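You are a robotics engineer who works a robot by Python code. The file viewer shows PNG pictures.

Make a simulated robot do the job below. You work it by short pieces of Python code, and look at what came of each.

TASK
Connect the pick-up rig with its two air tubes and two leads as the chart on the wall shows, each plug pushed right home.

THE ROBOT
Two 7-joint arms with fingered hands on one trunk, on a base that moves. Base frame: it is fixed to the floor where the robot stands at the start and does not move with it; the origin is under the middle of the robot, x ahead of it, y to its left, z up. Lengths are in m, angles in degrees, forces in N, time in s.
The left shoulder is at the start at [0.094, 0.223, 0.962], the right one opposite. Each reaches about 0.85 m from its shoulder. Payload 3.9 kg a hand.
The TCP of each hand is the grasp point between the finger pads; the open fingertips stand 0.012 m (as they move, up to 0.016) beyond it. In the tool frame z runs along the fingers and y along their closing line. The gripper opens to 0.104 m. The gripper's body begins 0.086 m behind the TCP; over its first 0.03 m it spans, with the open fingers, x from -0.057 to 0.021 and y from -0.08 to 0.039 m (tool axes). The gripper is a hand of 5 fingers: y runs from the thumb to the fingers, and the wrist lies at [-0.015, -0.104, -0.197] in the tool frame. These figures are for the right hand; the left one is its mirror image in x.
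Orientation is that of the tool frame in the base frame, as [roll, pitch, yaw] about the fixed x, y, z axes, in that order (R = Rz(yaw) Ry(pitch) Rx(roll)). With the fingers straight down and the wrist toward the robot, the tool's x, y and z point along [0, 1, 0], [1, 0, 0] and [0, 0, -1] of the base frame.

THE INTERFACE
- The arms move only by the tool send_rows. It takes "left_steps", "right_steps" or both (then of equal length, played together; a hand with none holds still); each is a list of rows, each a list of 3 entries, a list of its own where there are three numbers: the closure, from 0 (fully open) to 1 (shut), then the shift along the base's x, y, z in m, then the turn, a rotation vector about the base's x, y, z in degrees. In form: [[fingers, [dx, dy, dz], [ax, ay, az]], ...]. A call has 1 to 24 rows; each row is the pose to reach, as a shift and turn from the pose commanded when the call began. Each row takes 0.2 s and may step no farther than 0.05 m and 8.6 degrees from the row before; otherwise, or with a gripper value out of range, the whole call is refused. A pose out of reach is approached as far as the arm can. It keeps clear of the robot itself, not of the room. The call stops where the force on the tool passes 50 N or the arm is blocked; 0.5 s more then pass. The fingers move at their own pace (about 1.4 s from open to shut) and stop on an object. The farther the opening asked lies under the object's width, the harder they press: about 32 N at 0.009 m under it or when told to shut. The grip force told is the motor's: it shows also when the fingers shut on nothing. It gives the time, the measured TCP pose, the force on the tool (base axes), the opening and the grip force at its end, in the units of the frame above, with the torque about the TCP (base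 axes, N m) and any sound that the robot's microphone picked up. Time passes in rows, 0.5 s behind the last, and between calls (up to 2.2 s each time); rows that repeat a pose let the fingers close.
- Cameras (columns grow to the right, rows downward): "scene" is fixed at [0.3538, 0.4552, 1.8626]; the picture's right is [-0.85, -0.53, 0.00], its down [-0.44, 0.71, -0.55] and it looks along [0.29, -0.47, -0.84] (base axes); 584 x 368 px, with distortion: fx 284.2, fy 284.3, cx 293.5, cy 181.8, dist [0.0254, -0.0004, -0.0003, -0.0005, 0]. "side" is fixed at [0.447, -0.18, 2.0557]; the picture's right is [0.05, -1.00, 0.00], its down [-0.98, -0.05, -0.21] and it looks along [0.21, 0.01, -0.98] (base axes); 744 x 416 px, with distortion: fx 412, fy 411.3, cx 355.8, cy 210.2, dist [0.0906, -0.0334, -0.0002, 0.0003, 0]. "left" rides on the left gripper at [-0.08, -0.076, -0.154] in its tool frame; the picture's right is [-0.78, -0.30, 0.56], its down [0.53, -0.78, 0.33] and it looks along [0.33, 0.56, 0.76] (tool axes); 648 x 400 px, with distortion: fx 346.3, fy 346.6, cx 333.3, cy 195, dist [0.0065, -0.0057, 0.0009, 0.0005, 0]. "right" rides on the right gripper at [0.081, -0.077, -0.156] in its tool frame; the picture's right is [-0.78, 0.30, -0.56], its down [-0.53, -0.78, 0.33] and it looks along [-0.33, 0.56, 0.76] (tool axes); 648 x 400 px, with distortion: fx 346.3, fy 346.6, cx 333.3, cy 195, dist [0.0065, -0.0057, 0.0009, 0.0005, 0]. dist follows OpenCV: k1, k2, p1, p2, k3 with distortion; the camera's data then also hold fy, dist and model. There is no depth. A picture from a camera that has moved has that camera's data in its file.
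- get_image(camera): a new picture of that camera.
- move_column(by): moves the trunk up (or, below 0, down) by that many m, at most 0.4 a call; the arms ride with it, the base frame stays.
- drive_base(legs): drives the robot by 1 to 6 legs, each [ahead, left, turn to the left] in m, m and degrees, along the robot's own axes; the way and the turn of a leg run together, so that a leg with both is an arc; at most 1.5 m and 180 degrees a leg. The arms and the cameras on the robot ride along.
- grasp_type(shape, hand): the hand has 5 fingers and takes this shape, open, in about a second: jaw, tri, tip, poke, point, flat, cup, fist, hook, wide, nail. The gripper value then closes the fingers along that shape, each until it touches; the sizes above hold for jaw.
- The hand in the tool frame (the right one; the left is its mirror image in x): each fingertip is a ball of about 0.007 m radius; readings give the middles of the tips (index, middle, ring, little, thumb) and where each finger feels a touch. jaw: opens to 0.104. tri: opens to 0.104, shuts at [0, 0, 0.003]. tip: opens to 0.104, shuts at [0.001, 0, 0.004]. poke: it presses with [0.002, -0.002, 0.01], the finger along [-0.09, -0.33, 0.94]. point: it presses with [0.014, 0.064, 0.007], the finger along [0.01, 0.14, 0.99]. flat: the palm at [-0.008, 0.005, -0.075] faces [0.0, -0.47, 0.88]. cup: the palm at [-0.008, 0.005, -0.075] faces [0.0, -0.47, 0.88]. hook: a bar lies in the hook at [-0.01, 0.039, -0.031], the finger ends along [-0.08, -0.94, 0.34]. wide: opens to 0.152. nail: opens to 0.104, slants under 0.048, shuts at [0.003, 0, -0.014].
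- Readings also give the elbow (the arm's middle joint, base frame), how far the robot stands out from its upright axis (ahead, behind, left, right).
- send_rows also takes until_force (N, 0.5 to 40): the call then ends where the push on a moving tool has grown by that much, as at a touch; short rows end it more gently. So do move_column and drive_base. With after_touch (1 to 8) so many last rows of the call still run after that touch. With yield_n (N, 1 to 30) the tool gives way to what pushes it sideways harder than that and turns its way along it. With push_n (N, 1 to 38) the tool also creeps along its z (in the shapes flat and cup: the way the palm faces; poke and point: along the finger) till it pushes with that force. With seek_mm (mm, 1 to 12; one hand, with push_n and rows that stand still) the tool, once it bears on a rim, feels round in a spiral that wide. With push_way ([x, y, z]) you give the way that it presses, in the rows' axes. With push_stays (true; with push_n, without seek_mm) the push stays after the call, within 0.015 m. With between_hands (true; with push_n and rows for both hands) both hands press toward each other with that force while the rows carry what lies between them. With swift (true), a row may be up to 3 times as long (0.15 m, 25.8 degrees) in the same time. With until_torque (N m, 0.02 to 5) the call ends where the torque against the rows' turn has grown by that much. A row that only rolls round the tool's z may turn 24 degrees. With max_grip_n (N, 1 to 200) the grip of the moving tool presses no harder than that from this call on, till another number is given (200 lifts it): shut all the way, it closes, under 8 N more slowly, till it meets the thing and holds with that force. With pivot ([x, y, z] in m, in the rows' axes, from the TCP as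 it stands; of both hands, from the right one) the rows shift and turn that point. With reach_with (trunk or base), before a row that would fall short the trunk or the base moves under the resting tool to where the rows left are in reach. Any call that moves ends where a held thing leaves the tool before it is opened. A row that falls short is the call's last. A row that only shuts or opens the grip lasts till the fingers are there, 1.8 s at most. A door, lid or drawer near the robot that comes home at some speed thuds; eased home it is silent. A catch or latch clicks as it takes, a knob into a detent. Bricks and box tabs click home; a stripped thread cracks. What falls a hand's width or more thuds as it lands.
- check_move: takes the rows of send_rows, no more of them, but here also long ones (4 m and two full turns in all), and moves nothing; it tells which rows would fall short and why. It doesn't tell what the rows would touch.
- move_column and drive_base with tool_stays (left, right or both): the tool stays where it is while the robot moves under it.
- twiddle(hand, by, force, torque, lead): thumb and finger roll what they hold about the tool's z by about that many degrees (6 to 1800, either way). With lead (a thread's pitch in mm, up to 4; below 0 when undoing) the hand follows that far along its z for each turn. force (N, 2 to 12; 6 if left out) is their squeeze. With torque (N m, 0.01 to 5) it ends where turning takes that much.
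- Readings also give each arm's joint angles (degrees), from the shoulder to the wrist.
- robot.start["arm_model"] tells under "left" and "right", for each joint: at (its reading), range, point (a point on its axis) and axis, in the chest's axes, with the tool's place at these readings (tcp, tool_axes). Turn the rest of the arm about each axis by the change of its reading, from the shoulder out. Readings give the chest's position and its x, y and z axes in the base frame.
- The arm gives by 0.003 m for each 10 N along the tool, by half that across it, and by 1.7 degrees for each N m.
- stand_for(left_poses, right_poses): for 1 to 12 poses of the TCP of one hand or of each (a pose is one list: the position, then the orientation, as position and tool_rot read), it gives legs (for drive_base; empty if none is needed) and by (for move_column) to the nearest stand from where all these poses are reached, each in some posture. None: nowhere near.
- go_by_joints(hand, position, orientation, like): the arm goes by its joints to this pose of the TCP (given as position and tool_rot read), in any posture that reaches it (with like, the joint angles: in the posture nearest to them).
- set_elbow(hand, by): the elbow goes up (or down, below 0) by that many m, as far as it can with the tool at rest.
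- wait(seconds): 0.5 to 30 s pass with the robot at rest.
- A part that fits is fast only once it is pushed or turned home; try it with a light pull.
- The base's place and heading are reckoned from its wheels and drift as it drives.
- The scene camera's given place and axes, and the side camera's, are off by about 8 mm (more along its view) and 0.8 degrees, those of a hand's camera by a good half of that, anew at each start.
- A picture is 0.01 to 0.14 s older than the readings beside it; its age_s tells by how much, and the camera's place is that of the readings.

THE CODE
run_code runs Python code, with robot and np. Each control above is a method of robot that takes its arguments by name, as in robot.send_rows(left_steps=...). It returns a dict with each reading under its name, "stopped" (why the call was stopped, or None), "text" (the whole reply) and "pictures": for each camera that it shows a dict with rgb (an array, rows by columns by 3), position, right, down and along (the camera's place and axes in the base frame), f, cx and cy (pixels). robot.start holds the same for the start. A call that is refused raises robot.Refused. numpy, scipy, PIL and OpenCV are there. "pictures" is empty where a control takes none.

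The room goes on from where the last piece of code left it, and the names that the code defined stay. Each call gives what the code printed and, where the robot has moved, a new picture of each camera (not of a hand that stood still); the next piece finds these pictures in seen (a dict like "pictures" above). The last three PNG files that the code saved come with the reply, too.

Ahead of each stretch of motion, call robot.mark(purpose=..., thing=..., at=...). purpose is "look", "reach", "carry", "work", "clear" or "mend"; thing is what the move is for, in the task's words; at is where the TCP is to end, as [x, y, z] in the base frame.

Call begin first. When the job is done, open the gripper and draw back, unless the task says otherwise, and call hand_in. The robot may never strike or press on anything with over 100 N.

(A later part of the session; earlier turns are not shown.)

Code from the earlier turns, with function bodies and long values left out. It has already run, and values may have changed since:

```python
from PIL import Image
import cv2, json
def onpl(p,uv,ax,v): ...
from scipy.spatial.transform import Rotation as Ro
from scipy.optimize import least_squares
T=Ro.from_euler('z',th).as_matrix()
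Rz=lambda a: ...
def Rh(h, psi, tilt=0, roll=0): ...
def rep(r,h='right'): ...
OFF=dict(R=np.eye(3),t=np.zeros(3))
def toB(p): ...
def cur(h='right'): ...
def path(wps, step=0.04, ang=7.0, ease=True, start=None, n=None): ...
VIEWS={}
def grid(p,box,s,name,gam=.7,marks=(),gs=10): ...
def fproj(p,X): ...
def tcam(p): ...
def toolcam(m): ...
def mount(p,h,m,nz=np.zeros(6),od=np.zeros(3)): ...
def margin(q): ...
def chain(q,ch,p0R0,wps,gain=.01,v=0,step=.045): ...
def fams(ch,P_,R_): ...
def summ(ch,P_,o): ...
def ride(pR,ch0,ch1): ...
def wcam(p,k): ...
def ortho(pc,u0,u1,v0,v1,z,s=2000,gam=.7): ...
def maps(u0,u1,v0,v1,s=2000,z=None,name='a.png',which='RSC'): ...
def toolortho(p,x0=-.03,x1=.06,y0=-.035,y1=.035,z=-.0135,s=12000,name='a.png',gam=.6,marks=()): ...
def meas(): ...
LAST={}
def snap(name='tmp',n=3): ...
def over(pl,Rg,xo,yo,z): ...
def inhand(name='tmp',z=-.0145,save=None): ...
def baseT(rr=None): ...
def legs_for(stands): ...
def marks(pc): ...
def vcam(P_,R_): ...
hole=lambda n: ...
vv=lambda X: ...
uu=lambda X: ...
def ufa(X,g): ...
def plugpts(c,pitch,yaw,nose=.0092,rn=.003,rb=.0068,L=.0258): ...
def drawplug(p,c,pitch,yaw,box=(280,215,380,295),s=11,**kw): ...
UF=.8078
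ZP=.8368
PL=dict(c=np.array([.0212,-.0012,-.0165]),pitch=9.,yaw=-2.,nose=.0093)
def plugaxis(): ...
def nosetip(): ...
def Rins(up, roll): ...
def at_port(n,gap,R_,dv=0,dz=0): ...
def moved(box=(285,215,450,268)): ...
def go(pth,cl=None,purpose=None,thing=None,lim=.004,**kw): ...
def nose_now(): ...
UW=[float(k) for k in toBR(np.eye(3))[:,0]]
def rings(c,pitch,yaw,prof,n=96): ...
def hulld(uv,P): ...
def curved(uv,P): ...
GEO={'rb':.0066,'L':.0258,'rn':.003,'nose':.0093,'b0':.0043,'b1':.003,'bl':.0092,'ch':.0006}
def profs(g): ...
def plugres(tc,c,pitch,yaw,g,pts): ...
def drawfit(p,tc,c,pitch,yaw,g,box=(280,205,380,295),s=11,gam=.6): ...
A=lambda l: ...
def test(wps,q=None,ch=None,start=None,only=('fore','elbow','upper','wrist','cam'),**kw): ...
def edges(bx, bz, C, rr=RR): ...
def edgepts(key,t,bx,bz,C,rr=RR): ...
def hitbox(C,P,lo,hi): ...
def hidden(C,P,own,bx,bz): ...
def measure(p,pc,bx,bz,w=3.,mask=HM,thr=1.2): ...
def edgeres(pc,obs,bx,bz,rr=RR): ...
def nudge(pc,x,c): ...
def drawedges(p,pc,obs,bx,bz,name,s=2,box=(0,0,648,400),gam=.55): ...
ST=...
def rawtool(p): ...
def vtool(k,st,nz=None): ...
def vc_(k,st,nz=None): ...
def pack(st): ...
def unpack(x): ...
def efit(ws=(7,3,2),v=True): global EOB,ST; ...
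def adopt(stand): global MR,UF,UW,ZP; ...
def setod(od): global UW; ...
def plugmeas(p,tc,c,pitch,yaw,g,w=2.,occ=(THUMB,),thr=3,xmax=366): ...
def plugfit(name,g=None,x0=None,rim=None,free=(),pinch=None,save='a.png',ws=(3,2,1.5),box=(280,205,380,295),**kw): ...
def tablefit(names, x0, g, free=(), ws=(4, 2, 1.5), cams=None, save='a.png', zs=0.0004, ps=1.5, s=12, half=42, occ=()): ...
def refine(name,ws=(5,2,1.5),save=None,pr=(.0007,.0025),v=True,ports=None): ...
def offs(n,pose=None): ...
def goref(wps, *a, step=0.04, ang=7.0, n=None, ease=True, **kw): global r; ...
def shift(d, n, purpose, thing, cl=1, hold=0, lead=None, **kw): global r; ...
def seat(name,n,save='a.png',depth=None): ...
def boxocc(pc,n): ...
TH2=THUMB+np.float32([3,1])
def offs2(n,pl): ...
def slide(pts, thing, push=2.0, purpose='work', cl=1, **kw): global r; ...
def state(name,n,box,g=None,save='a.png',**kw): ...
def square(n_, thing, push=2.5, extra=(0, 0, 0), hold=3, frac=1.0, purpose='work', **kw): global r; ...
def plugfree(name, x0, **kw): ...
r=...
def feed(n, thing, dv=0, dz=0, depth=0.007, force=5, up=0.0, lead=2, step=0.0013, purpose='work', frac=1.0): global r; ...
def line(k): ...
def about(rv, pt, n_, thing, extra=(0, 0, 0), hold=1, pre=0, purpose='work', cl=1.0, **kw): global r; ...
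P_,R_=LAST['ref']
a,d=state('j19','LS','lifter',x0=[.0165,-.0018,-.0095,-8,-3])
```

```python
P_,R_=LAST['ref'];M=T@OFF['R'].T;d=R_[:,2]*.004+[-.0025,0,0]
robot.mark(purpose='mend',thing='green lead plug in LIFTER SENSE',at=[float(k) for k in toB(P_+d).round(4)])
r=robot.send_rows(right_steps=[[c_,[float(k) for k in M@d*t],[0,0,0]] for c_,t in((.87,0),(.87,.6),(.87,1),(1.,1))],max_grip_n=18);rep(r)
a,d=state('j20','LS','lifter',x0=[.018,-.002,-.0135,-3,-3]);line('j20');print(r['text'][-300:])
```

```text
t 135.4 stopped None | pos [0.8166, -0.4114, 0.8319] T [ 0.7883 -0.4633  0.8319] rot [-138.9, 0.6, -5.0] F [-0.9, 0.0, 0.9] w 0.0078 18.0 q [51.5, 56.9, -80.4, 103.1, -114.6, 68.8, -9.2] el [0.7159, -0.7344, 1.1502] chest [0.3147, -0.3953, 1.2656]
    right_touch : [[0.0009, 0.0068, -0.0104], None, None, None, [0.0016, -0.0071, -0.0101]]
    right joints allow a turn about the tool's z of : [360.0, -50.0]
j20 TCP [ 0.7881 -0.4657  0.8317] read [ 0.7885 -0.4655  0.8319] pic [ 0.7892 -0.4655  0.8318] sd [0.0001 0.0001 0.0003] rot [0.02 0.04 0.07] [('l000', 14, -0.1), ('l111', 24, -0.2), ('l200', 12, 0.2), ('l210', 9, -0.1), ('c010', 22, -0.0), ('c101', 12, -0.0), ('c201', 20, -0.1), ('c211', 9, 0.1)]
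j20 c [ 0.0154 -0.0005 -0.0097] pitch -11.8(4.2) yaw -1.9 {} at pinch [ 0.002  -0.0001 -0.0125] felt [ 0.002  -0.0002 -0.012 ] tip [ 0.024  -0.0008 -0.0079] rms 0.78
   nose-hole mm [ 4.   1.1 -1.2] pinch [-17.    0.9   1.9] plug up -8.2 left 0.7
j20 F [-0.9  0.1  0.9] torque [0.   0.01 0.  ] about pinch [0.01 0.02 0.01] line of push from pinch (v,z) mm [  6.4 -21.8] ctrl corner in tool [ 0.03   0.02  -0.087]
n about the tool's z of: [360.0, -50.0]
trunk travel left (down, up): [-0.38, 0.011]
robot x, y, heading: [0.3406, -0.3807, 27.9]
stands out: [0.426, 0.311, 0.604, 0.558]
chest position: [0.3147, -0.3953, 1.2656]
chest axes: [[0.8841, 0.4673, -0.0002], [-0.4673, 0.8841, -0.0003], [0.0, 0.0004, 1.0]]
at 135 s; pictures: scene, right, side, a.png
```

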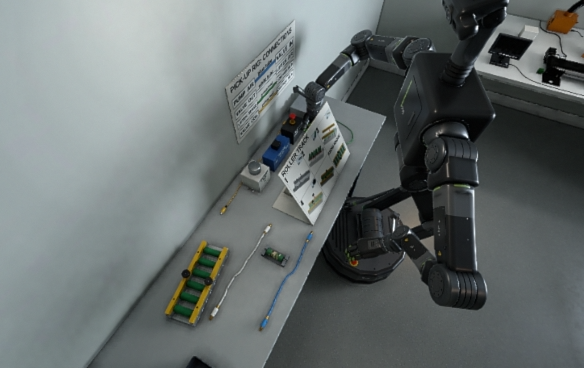

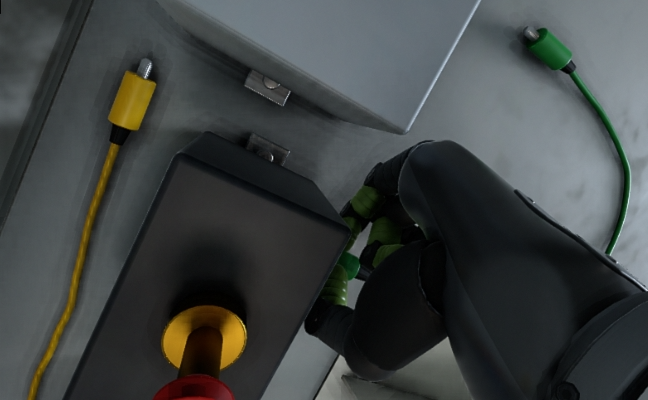

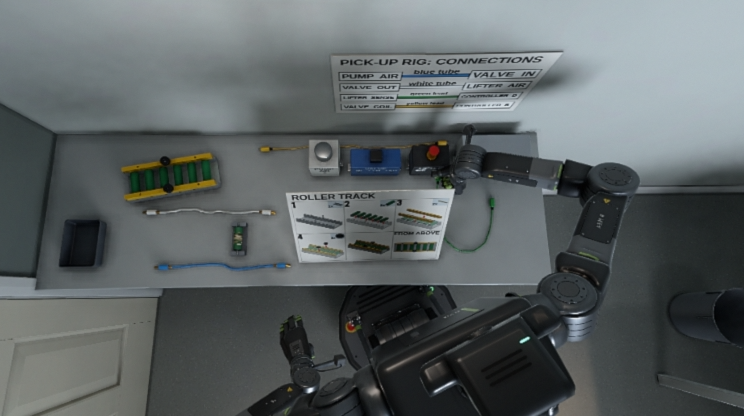

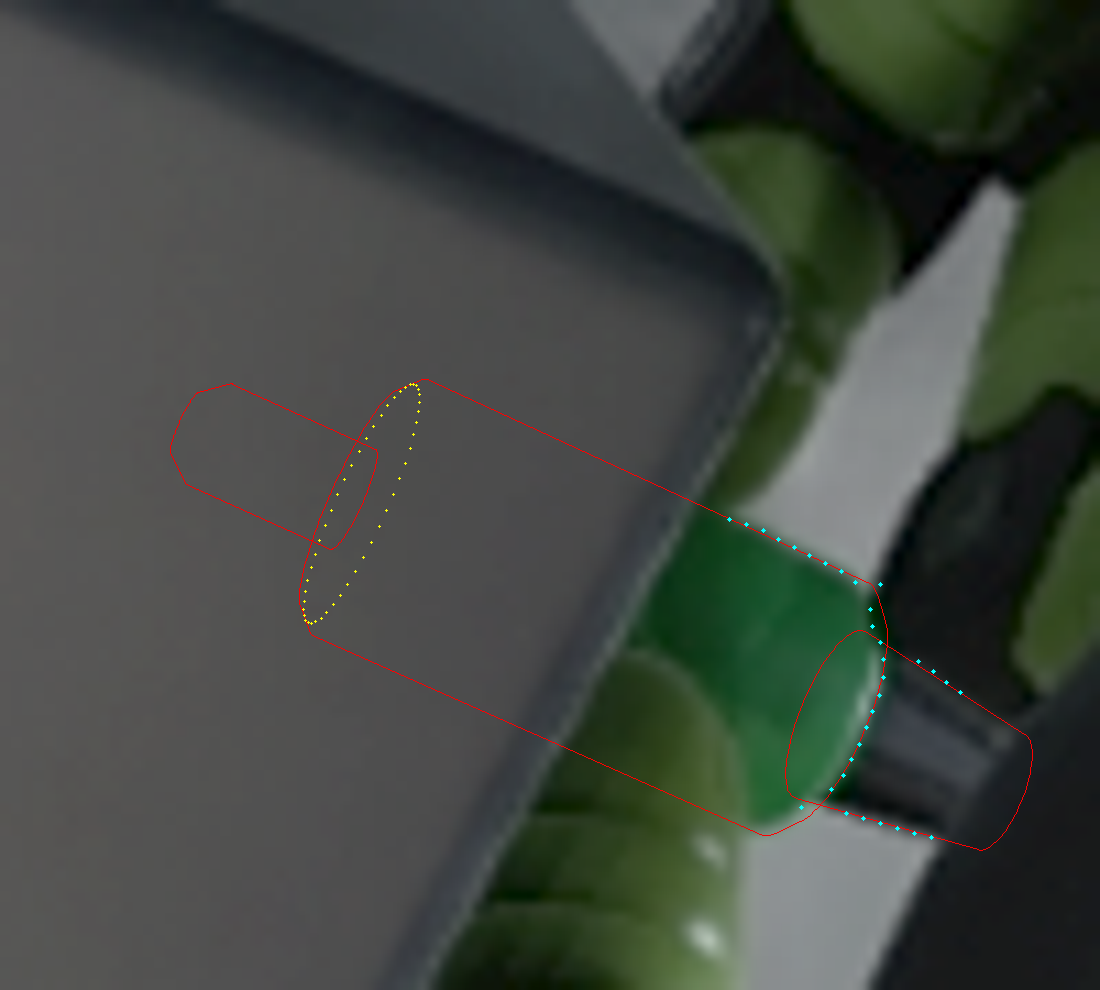

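```python
for x0 in([.017,-.002,-.0135,2,-5],[.016,-.002,-.013,8,-7]):
    a,d=state('j21','LS','lifter',x0=x0)
grid(VIEWS['j21'],(280,190,400,310),9,'b.png',gam=.5);print(r['right_fingertips'])
```

```text
j21 TCP [ 0.7881 -0.4657  0.8317] read [ 0.7885 -0.4655  0.8319] pic [ 0.7892 -0.4655  0.8318] sd [0.0001 0.0001 0.0003] rot [0.02 0.04 0.07] [('l000', 14, -0.1), ('l111', 24, -0.2), ('l200', 12, 0.2), ('l210', 9, -0.2), ('c010', 22, -0.0), ('c101', 12, -0.0), ('c201', 20, -0.1), ('c211', 9, 0.1)]
j21 c [ 0.0158 -0.0011 -0.0125] pitch -2.0(3.6) yaw -4.5 {} at pinch [ 0.002  -0.     -0.0129] felt [ 0.002  -0.0002 -0.012 ] tip [ 0.0246 -0.0018 -0.0122] rms 0.51
   nose-hole mm [ 4.3 -1.   2.7] pinch [-17.2   0.5   2.4] plug up 0.8 left -3.8
j21 TCP [ 0.7881 -0.4657  0.8317] read [ 0.7885 -0.4655  0.8319] pic [ 0.7892 -0.4655  0.8318] sd [0.0001 0.0001 0.0002] rot [0.01 0.04 0.08] [('l000', 14, -0.1), ('l111', 24, -0.2), ('l200', 12, 0.2), ('l210', 10, -0.1), ('c010', 22, -0.0), ('c101', 12, -0.0), ('c201', 20, -0.1), ('c211', 10, 0.1)]
j21 c [ 0.0152 -0.0019 -0.0165] pitch 11.2(1.9) yaw -7.7 {} at pinch [ 0.002  -0.0001 -0.0139] felt [ 0.002  -0.0002 -0.012 ] tip [ 0.0238 -0.0031 -0.0182] rms 0.87
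   nose-hole mm [ 3.1 -3.9  8.1] pinch [-17.   -0.2   3.4] plug up 12.9 left -10.2
[[0.0034, 0.0112, -0.0125], [-0.0081, -0.0029, -0.0518], [-0.0245, -0.007, -0.0599], [-0.0365, -0.0072, -0.0661], [0.0019, -0.0115, -0.0151]]
at 135 s; pictures: a.png, b.png
```

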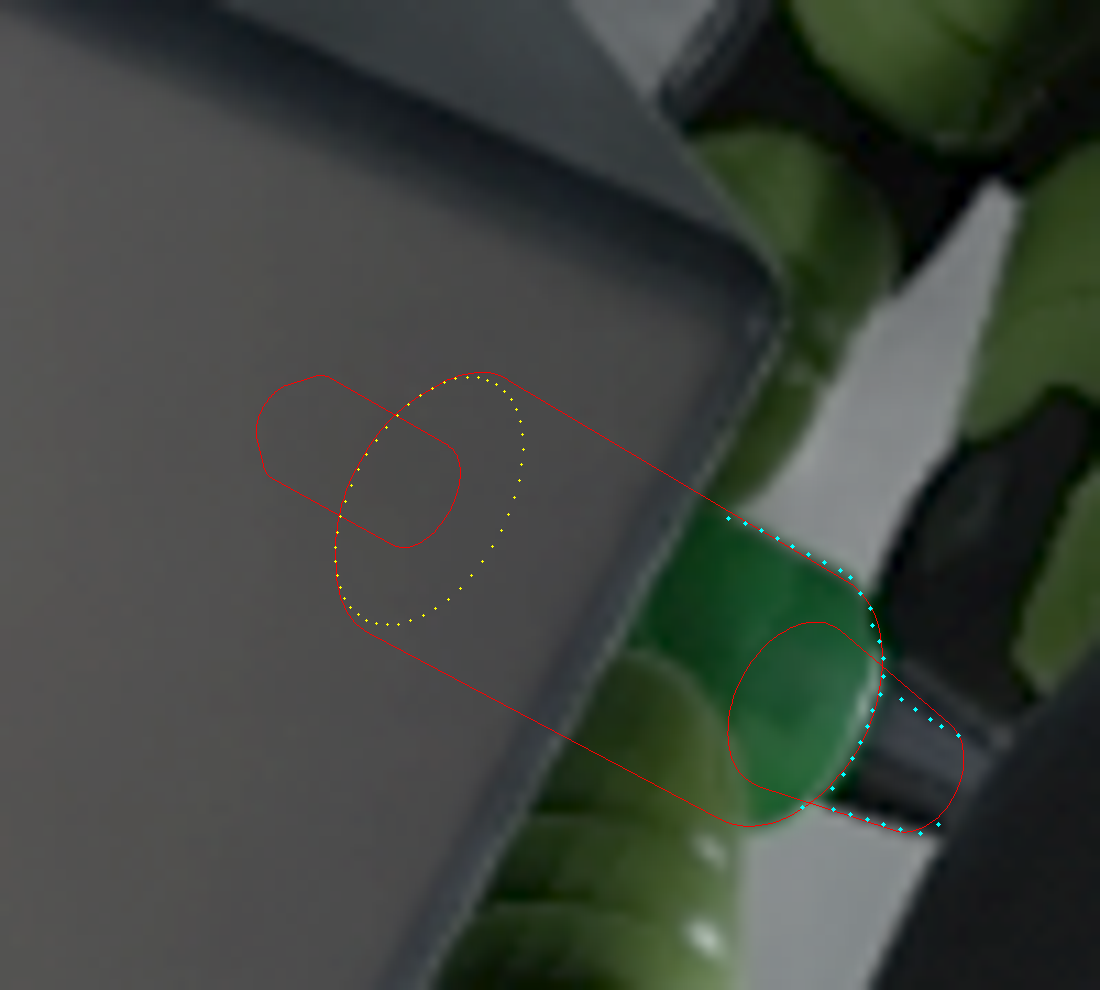

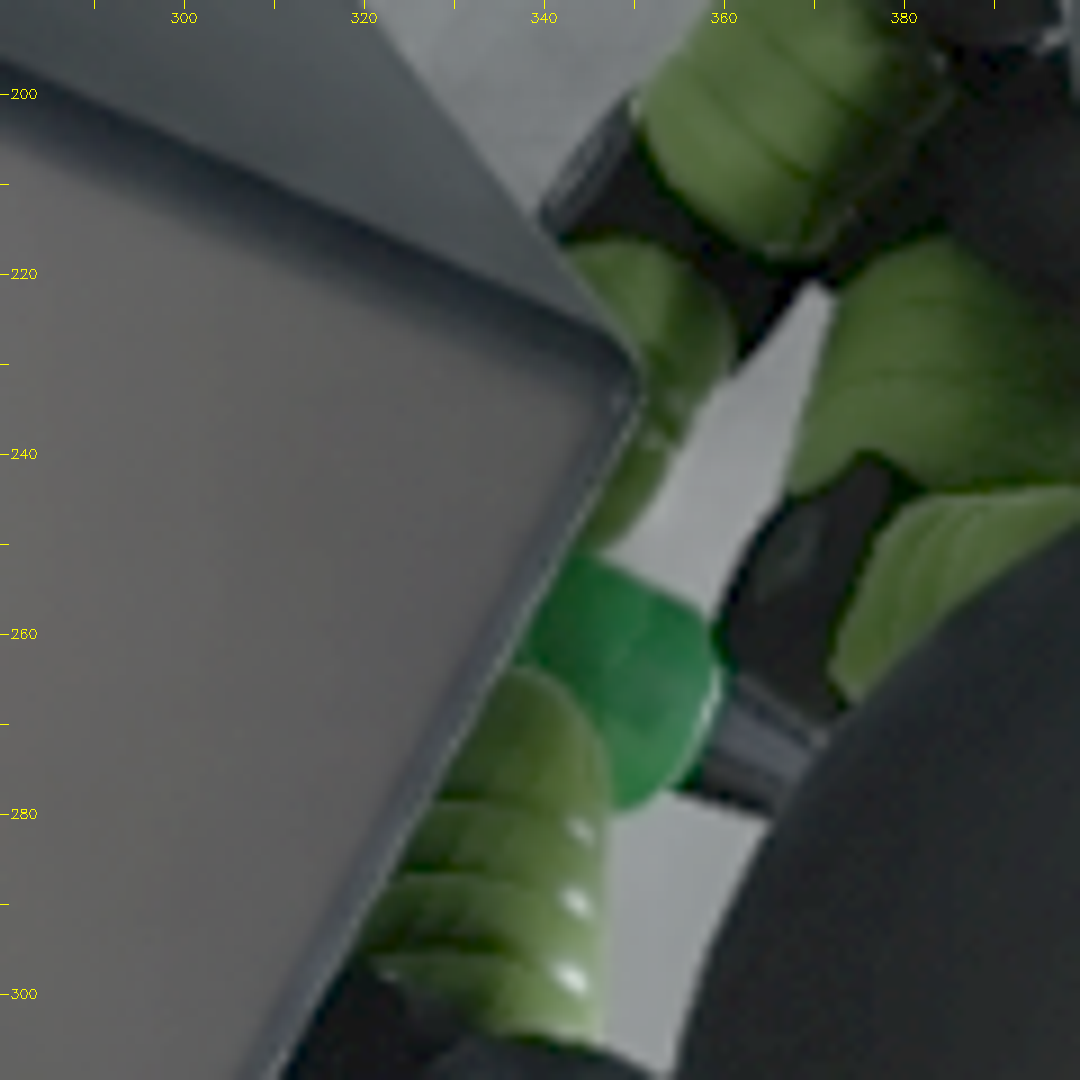

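```python
pts=[np.array([0,-.0017,.0024])*t for t in(.35,.7,1,1)]
slide(pts,'green lead plug into LIFTER SENSE',push=4,max_grip_n=6)
a,d=state('j22','LS','lifter',x0=[.016,-.0012,-.012,-4,-3],save=None);line('j22')
slide([np.zeros(3)]*8,'green lead plug into LIFTER SENSE',push=18,max_grip_n=18)
a,d=state('j23','LS','lifter',x0=[.015,-.0012,-.012,-4,-3]);line('j23')
```

```text
t 136.6 stopped None | pos [0.8174, -0.4133, 0.8328] T [ 0.789  -0.4652  0.8328] rot [-138.9, 0.7, -5.0] F [-3.4, -0.5, 0.2] w 0.0078 5.8 q [51.7, 57.2, -80.3, 103.1, -114.2, 69.0, -9.6] el [0.713, -0.7381, 1.1501] chest [0.3144, -0.3953, 1.2656]
    right_touch : [[0.001, 0.0054, -0.0095], None, None, None, [0.0019, -0.0071, -0.0131]]
    right joints allow a turn about the tool's z of : [360.0, -50.0]
   F table [-3.4 -0.3  0.2] []
j22 TCP [ 0.7894 -0.4675  0.8337] read [ 0.7892 -0.4675  0.8328] pic [ 0.7895 -0.4678  0.834 ] sd [0.0002 0.0001 0.0003] rot [-0.03 -0.41  0.05] [('l000', 12, -0.1), ('l111', 24, -0.2), ('l200', 11, 0.0), ('l210', 18, 0.6), ('c010', 23, -0.1), ('c101', 13, -0.0), ('c201', 20, 0.0), ('c211', 12, 0.0)]
j22 c [ 0.0153 -0.0018 -0.0129] pitch -0.9(3.7) yaw -5.9 {} at pinch [ 0.002  -0.0004 -0.0131] felt [ 0.002  -0.0005 -0.0126] tip [ 0.024  -0.0027 -0.0128] rms 0.25
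   nose-hole mm [ 5.  -2.5  5.8] pinch [-16.   -1.2   4.7] plug up 2.9 left -3.5
j22 F [-3.4 -0.3  0.2] torque [-0.01 -0.04  0.  ] about pinch [-0.01 -0.01  0.02] line of push from pinch (v,z) mm [6.7 2.8] ctrl corner in tool [ 0.028  0.02  -0.085]
t 138.5 stopped None | pos [0.8246, -0.4133, 0.8322] T [ 0.7962 -0.4657  0.8322] rot [-138.9, 0.7, -4.7] F [-12.9, -1.9, -1.9] w 0.0077 17.7 q [52.0, 56.6, -80.0, 101.1, -113.5, 68.8, -11.3] el [0.7135, -0.73, 1.1453] chest [0.3128, -0.3946, 1.2659]
    left_mean force : [-0.21, -0.14, -0.28]
    right_mean force : [-12.05, -0.64, 0.01]
    right_touch : [[0.001, 0.0068, -0.0099], None, None, None, [0.0001, -0.007, -0.0113]]
    right joints allow a turn about the tool's z of : [360.0, -50.0]
    heard : snap
   F table [-13.   -1.1  -1.9] ['heard: snap']
j23 TCP [ 0.7966 -0.467   0.833 ] read [ 0.7963 -0.4679  0.8322] pic [ 0.7969 -0.4671  0.8325] sd [0.0001 0.0001 0.0003] rot [ 0.03 -0.01 -0.01] [('l000', 12, -0.1), ('l111', 24, 0.1), ('l200', 6, 0.3), ('l210', 18, -0.7), ('c010', 22, 0.0), ('c101', 13, 0.0), ('c201', 16, -0.2), ('c211', 13, 0.0)]
j23 c [ 0.0064 -0.0012 -0.0144] pitch 18.2(4.0) yaw -15.3 {} at pinch [ 0.0012  0.0002 -0.0126] felt [ 0.0012  0.0001 -0.0124] tip [ 0.0145 -0.0034 -0.0171] rms 0.62
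   nose-hole mm [ 2.6 -2.8  8.8] pinch [-8.5 -0.9  4.1] plug up 22.9 left -9.3
j23 F [-13.   -1.1  -1.9] torque [-0.01 -0.11 -0.14] about pinch [-0.03 -0.   -0.05] line of push from pinch (v,z) mm [-4.1  0.2] ctrl corner in tool [ 0.021  0.021 -0.086]
at 139 s; pictures: scene, right, side, a.png
```

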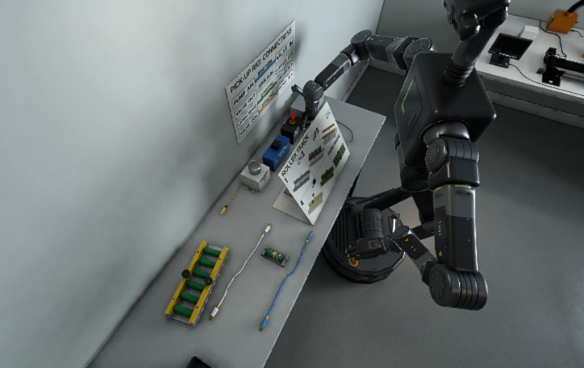

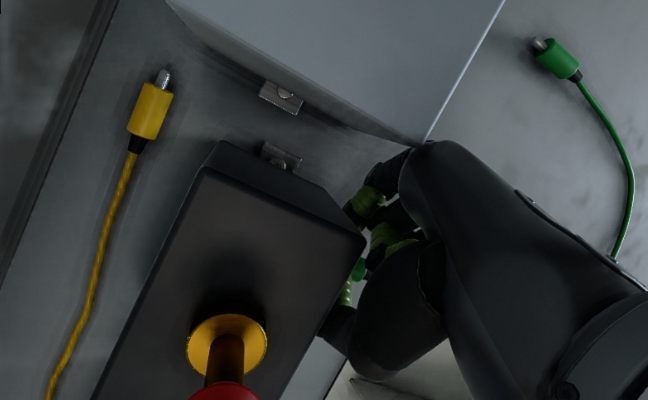

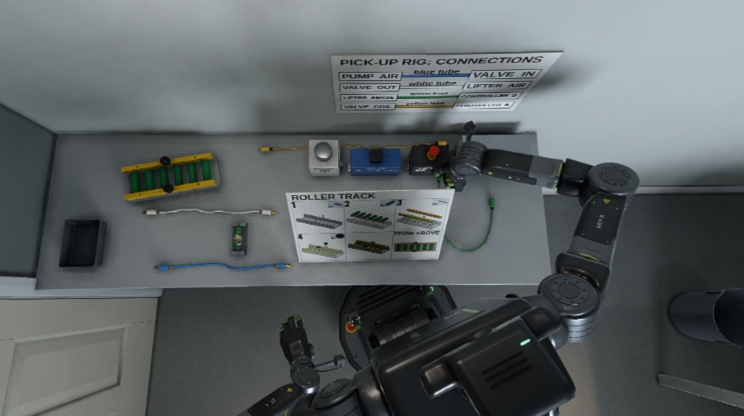

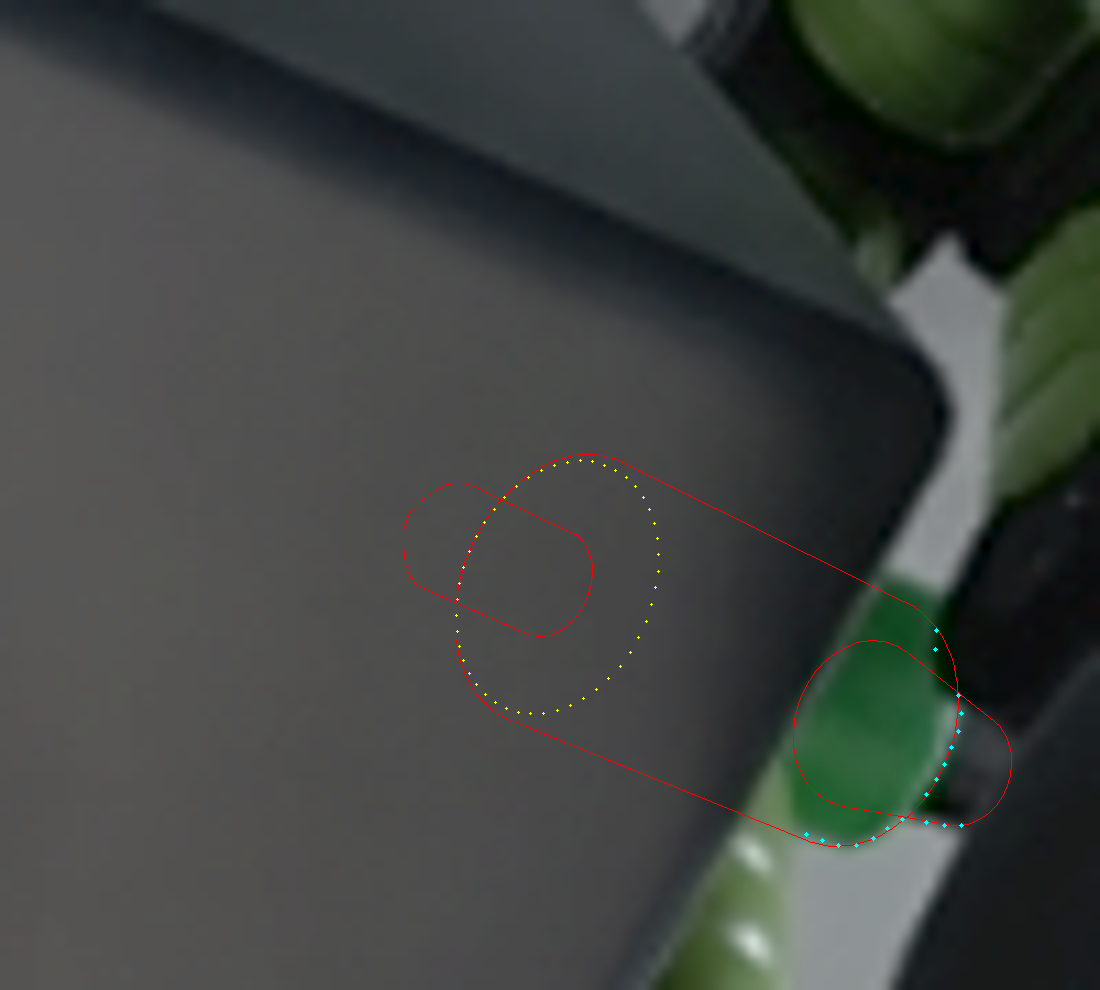

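```python
def pull(thing,f=4.,n=5,back=.004):
    global r
    M=T@OFF['R'].T;p0=cur()[0];robot.mark(purpose='work',thing=thing,at=[float(k) for k in r['right_position']])
    r=robot.send_rows(right_steps=[[1.,[float(k) for k in M@[-back,0,0]],[0,0,0]]]*n,push_n=f,push_way=[-k for k in UW]);rep(r);print('   F table',(M.T@r['right_force']).round(1),'moved',((cur()[0]-p0)*1000).round(1),[x for x in r['text'].split('\n') if not x.startswith(('left','right','trunk','robot','stands','chest','time'))])
pull('light pull on the green plug in LIFTER SENSE')
snap('j24',8);refine('j24');line('j24')
def home(name,n,g=None,save='a.png',dv=0,dz=0,box=None):
    p=VIEWS[name];h=hole(n)+[0,dv,dz];m=fproj(p['pc'],h-[.015,0,0])[0].round().astype(int);box=box or (int(m[0]-50),int(m[1]-45),int(m[0]+50),int(m[1]+45));Image.fromarray(drawfit(p,p['pc'],h,0,0,g or GEO,box=box)).save(save)
home('j24','LS')
```

```text
t 139.7 stopped None | pos [0.8205, -0.412, 0.834] T [ 0.7922 -0.4641  0.834 ] rot [-138.7, 0.2, -4.8] F [5.5, 2.1, -1.7] w 0.0071 17.8 q [51.4, 57.4, -80.0, 103.3, -114.9, 68.6, -9.6] el [0.714, -0.7355, 1.1504] chest [0.3138, -0.3936, 1.2663]
    left_mean force : [0.05, -0.16, 0.02]
    right_mean force : [4.43, 1.58, -2.17]
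    right_touch : [[0.0019, 0.006, -0.0103], None, None, None, [0.0035, -0.0071, -0.0105]]
    right joints allow a turn about the tool's z of : [360.0, -50.0]
   F table [ 5.6  1.8 -1.7] moved [-4.   1.6  1.8] []
j24 TCP [ 0.7922 -0.4668  0.8342] read [ 0.7923 -0.4664  0.834 ] pic [ 0.7919 -0.4663  0.8339] sd [0.0001 0.0001 0.0003] rot [0.01 0.   0.04] [('l000', 14, -0.1), ('l111', 25, -0.1), ('l200', 9, 0.3), ('l210', 17, -0.2), ('c010', 23, 0.0), ('c101', 13, -0.0), ('c201', 20, -0.2), ('c211', 13, 0.0)]
j24 F [ 5.6  1.8 -1.7] torque [0.   0.01 0.1 ] about pinch [ 0.   -0.04  0.06] line of push from pinch (v,z) mm [-10.6  -7.4] ctrl corner in tool [ 0.026  0.021 -0.085]
at 140 s; pictures: scene, right, side, a.png
```

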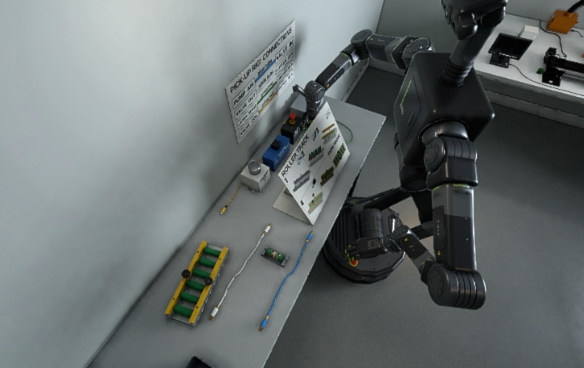

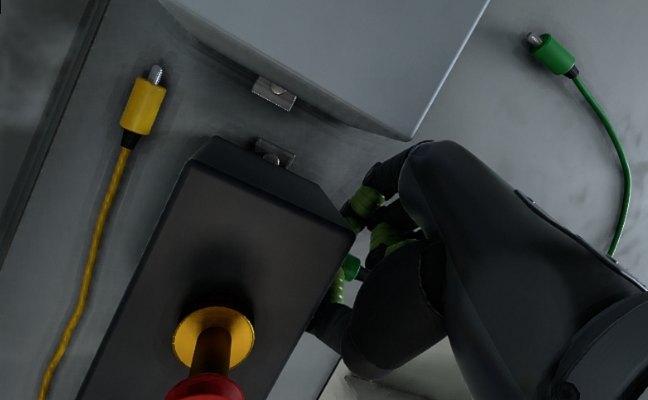

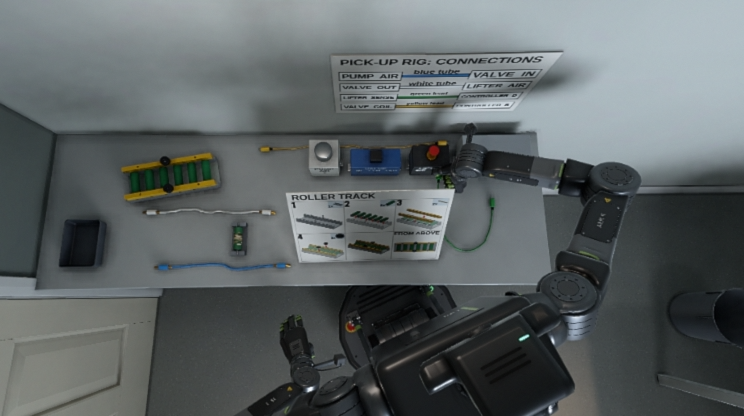

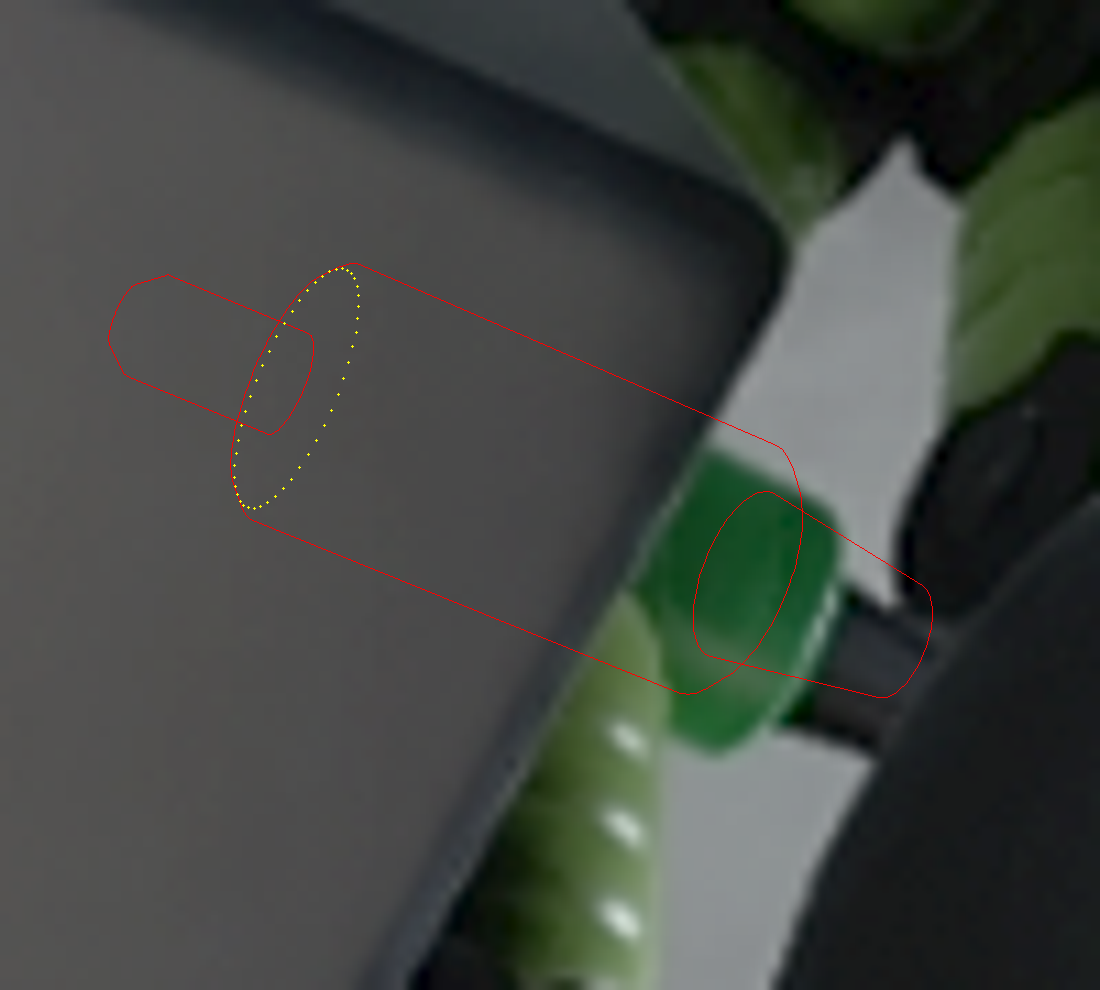

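```python
pc=VIEWS['j24']['pc'];a=onpl(pc,(546,46),2,.8065);b=onpl(pc,(569,67),2,.8065);psi=np.degrees(np.arctan2(*(a-b)[[1,0]]))
c0,ps0,_=tablefit(['j24'],(a[0],a[1],psi),GEO,cams=[pc])
def pickpose(c,psi,tilt=8,roll=-2,back=.0195,h=0.,g=None):
    # nails' ends on the table (h above it), the pinch `back` behind the body's front face
    R_=Rh('right',psi,tilt,roll);ax=Rz(psi)@[1,0,0];P_=np.array([c[0],c[1],0])-ax*back-R_@[.0035,-.0008,-.0135];P_[2]=.8003+h-(R_@[.0035,0,-.0143])[2]+.007;return P_,R_
Pp,Rp=pickpose(c0,ps0,h=.035);print(Pp,pickpose(c0,ps0,0)[0],pickpose(c0,ps0,8)[0])
P_,R_=LAST['ref']
wps=[(P_-R_[:,2]*.022+[-.008,0,0],R_),(np.array([.745,-.545,.875]),Rh('right',-8,5,25)),(Pp,Rp)];q=test(wps)
q=test([pickpose(c0,ps0)],q=q,start=wps[-1])
for w in wps[1:]:
    vc=vcam(*w);print(vc['position'].round(3),[(n,fproj(vc,hole(n))[0].round(0).tolist()) for n in('LS','B','D')])
```

```text
['j24'] front [ 0.7215 -0.6424  0.8065] pitch 1.2 psi -3.3 {} rms 1.04
[ 0.7004 -0.6425  0.8277] [ 0.6985 -0.6424  0.793 ] [ 0.7004 -0.6425  0.7927]
   rows 8 q [  49.   61.  -93.  118. -133.  106.    6.] el [ 0.65 -0.8   1.15] (0.006, 'wrist', 'sheet') (0.006, 'wrist', 'sheet') miss 0.000
   rows 2 q [  46.   58.  -95.  112. -135.  102.    6.] el [ 0.65 -0.79  1.13] (0.009, 'wrist', 'sheet') (0.008, 'hand', 'table') miss 0.000
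[ 0.81  -0.558  1.06 ] [('LS', [168.0, 336.0]), ('B', [262.0, 116.0]), ('D', [317.0, -11.0])]
[ 0.763 -0.565  0.998] [('LS', [-153.0, 643.0]), ('B', [95.0, 215.0]), ('D', [200.0, 77.0])]
at 140 s; pictures: a.png
```

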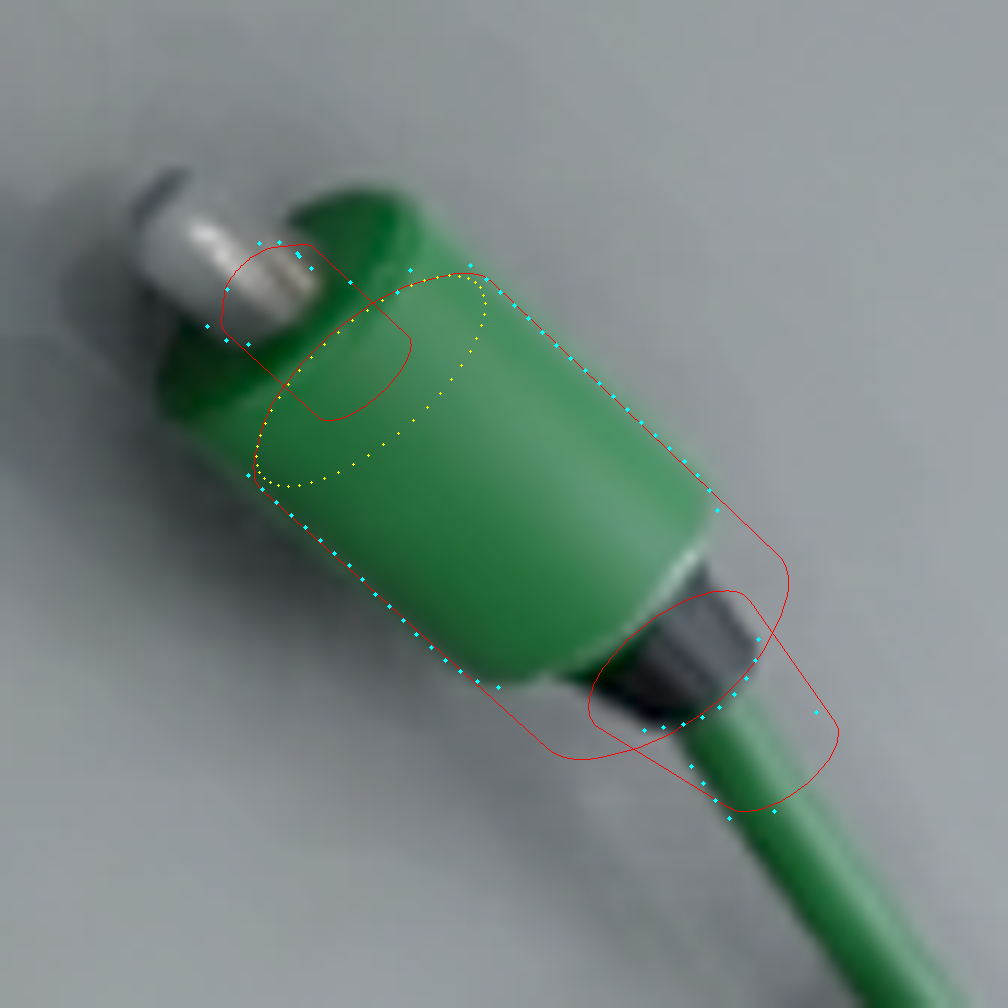

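```python
c0,ps0,_=tablefit(['j24'],(.729,-.643,-3),GEO,cams=[pc],save=None)
P_,R_=LAST['ref'];Pm=np.array([.722,-.565,.858]);Rm=Rh('right',-8,7,32)
wps=[(P_-R_[:,2]*.022+[-.008,0,0],R_),(Pm,Rm)];q=test(wps);test([pickpose(c0,ps0,h=.035)],q=q,start=wps[-1])
vc=vcam(Pm,Rm);print(vc['position'].round(3),[(n,fproj(vc,hole(n))[0].round(0).tolist()) for n in('LS','B','D')])
r=dict(r);r['right_position']=toB(P_).tolist();pth=[(P_+[.001,0,0],R_)]+path(wps,step=.03,start=(P_,R_))
go(pth,[.8]+[.76]*(len(pth)-1),'clear','green lead plug in LIFTER SENSE')
snap('k1',12);refine('k1',save='b.png');home('k1','LS')
```

```text
['j24'] front [ 0.7274 -0.6425  0.8065] pitch -1.9 psi -0.8 {} rms 0.67
   rows 5 q [  47.   73.  -82.  125. -126.   75.    4.] el [ 0.62 -0.85  1.19] (0.035, 'wrist', 'sheet') (0.011, 'hand', 'ctl') miss 0.000
   rows 6 q [  47.   61.  -91.  117. -135.  106.    3.] el [ 0.64 -0.81  1.15] (0.01, 'wrist', 'sheet') (0.01, 'wrist', 'sheet') miss 0.000
[ 0.778 -0.601  1.043] [('LS', [115.0, 361.0]), ('B', [213.0, 121.0]), ('D', [278.0, -37.0])]
t 141.7 stopped None | pos [0.7516, -0.5152, 0.8583] T [ 0.7167 -0.5627  0.8583] rot [-147.8, -5.7, -8.0] F [-0.2, 0.5, -0.4] w 0.0249 0.1 q [46.6, 73.0, -82.4, 125.6, -126.6, 75.6, 5.0] el [0.6747, -0.8053, 1.1886] chest [0.3139, -0.3951, 1.2651]
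    right joints allow a turn about the tool's z of : [280.0, -40.0]
   now [ 0.7171 -0.5651  0.8583] aim [ 0.722 -0.565  0.858] elbow [ 0.62 -0.85  1.19] (0.055, 'wrist', 'sheet')
k1 TCP [ 0.7186 -0.5663  0.8608] read [ 0.7171 -0.5651  0.8583] pic [ 0.7179 -0.5654  0.858 ] sd [0.0002 0.0004 0.001 ] rot [-0.21  0.33  0.25] [('l000', 10, -0.0), ('l100', 12, -0.5), ('l210', 5, 0.1), ('c011', 11, -0.0), ('c100', 40, 0.2), ('c201', 20, 0.1)]
at 142 s; pictures: scene, right, side, b.png, a.png
```

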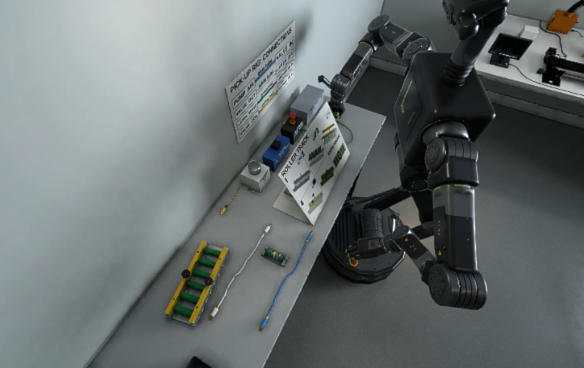

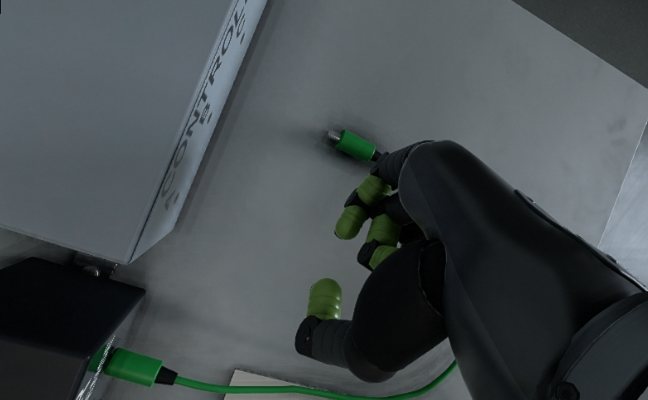

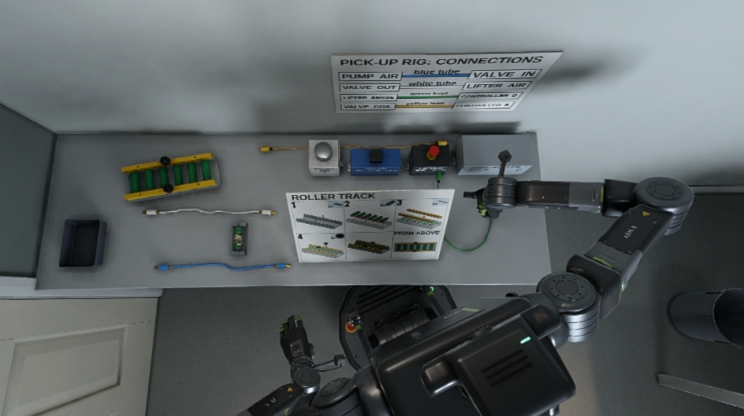

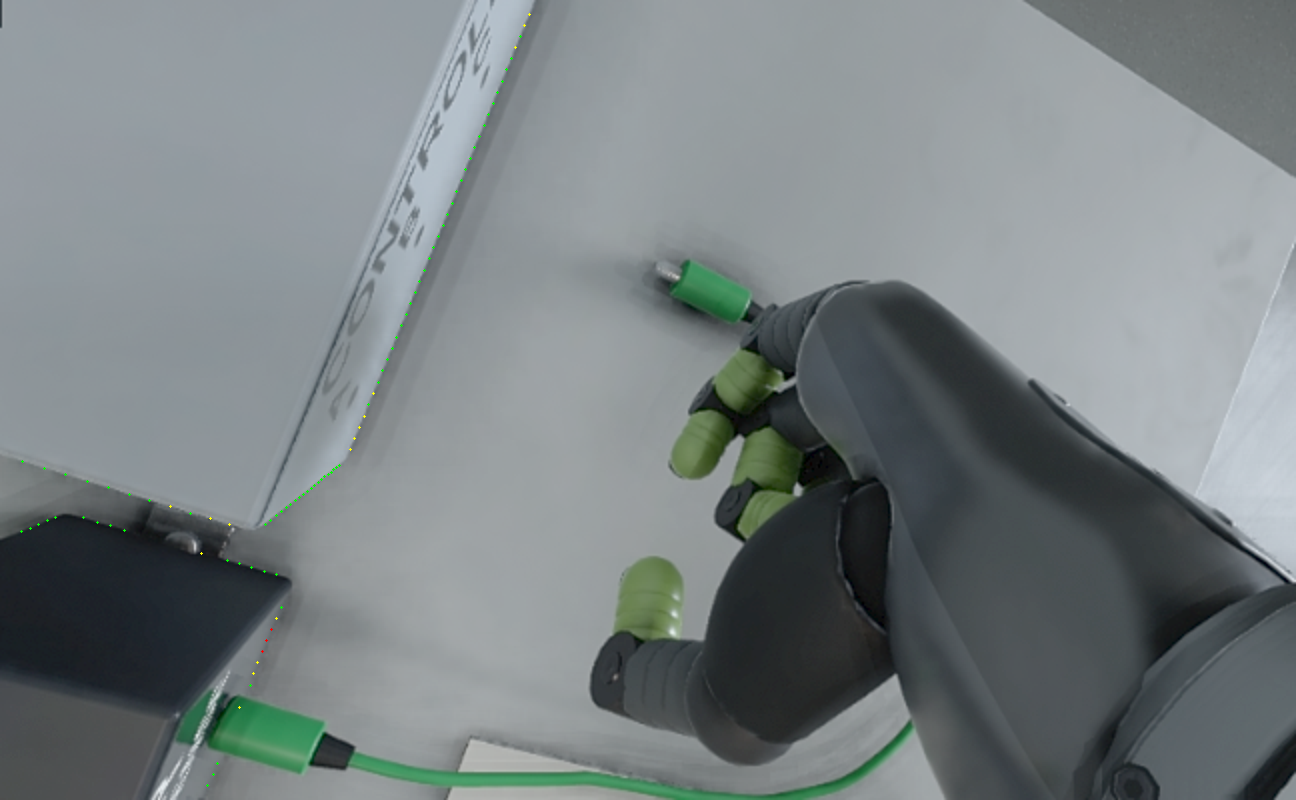

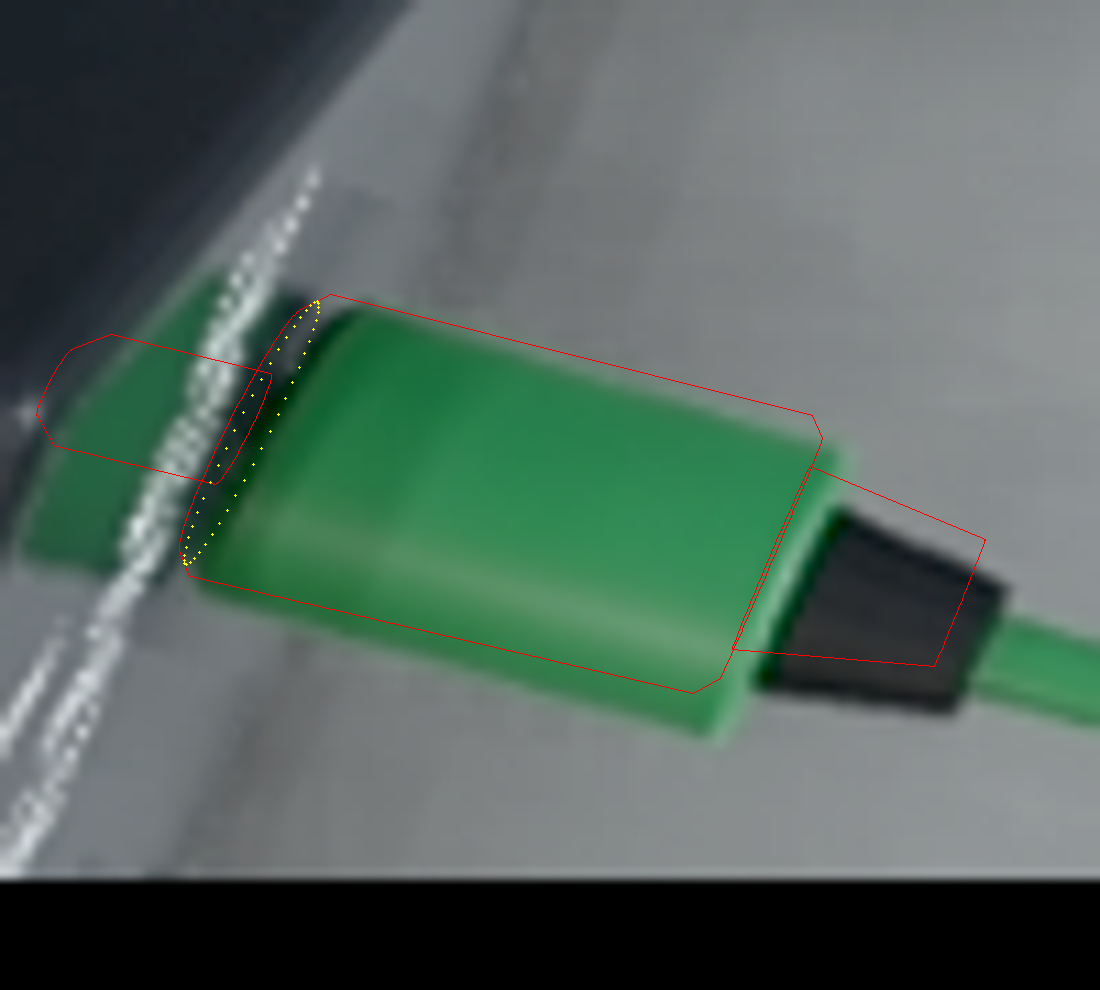

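```python
def seatedfit(names,x0,g,occs,ws=(4,2,1.5),fixu=None,save='a.png',xmax=999):
    x=np.r_[x0,0,0];cams=[VIEWS[k]['pc'] for k in names]
    for w in ws:
        pts=[plugmeas(VIEWS[k],pc,x[:3],x[3]*1000,x[4]*1000,g,w,occ=oc,xmax=xmax) for k,pc,oc in zip(names,cams,occs)]
        s_=least_squares(lambda x:np.r_[np.concatenate([plugres(pc,x[:3],x[3]*1000,x[4]*1000,g,{k:v for k,v in pt.items() if k!='nose'}) for pc,pt in zip(cams,pts)])/.5,x[3:]*1000/1.5],x,loss='cauchy',x_scale=.001);x=s_.x
    sd=np.sqrt(np.diag(np.linalg.inv(s_.jac.T@s_.jac)));print(names,'front',x[:3].round(4),sd[:3].round(4),'pitch %.1f yaw %.1f'%(x[3]*1000,x[4]*1000),'rms %.2f'%np.sqrt(np.mean(s_.fun**2)))
    for k,pc,pt,fn in zip(names,cams,pts,('a.png','b.png','c.png')):
        m=fproj(pc,x[:3]-[.015,0,0])[0].round().astype(int);box=(int(m[0]-50),int(m[1]-45),int(m[0]+50),int(m[1]+45));im=drawfit(VIEWS[k],pc,x[:3],x[3]*1000,x[4]*1000,g,box=box)
        for uv in np.vstack(list(pt.values())):cv2.circle(im,tuple(((uv+.5-box[:2])*11).round().astype(int).tolist()),2,(0,255,255),-1)
        if save:Image.fromarray(im).save(fn)
    return x
oc1=(np.float32([(0,300),(118,300),(100,400),(0,400)]),)
x=seatedfit(['k1'],[UF-.001,-.4749,.842],GEO,[oc1],save=None)
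x=seatedfit(['k1','j24'],[UF-.001,-.4749,.843],GEO,[oc1,(TH2+np.float32([2,0]),boxocc(VIEWS['j24']['pc'],'lifter'),np.float32([(362,255),(400,255),(400,300),(362,300)]))])
grid(VIEWS['k1'],(150,0,270,230),4.5,'c.png',gam=.8,marks=[fproj(VIEWS['k1']['pc'],[UF,ST['pv'][n],ZP])[0] for n in('A','B','Cc')])
```

```text
['k1'] front [ 0.8055 -0.4784  0.8454] [0.0001 0.0006 0.0009] pitch 0.7 yaw -2.4 rms 0.55
['k1', 'j24'] front [ 0.8056 -0.4764  0.8422] [0.0001 0.0004 0.0006] pitch 0.1 yaw -2.9 rms 0.76
at 142 s; pictures: a.png, b.png, c.png
```

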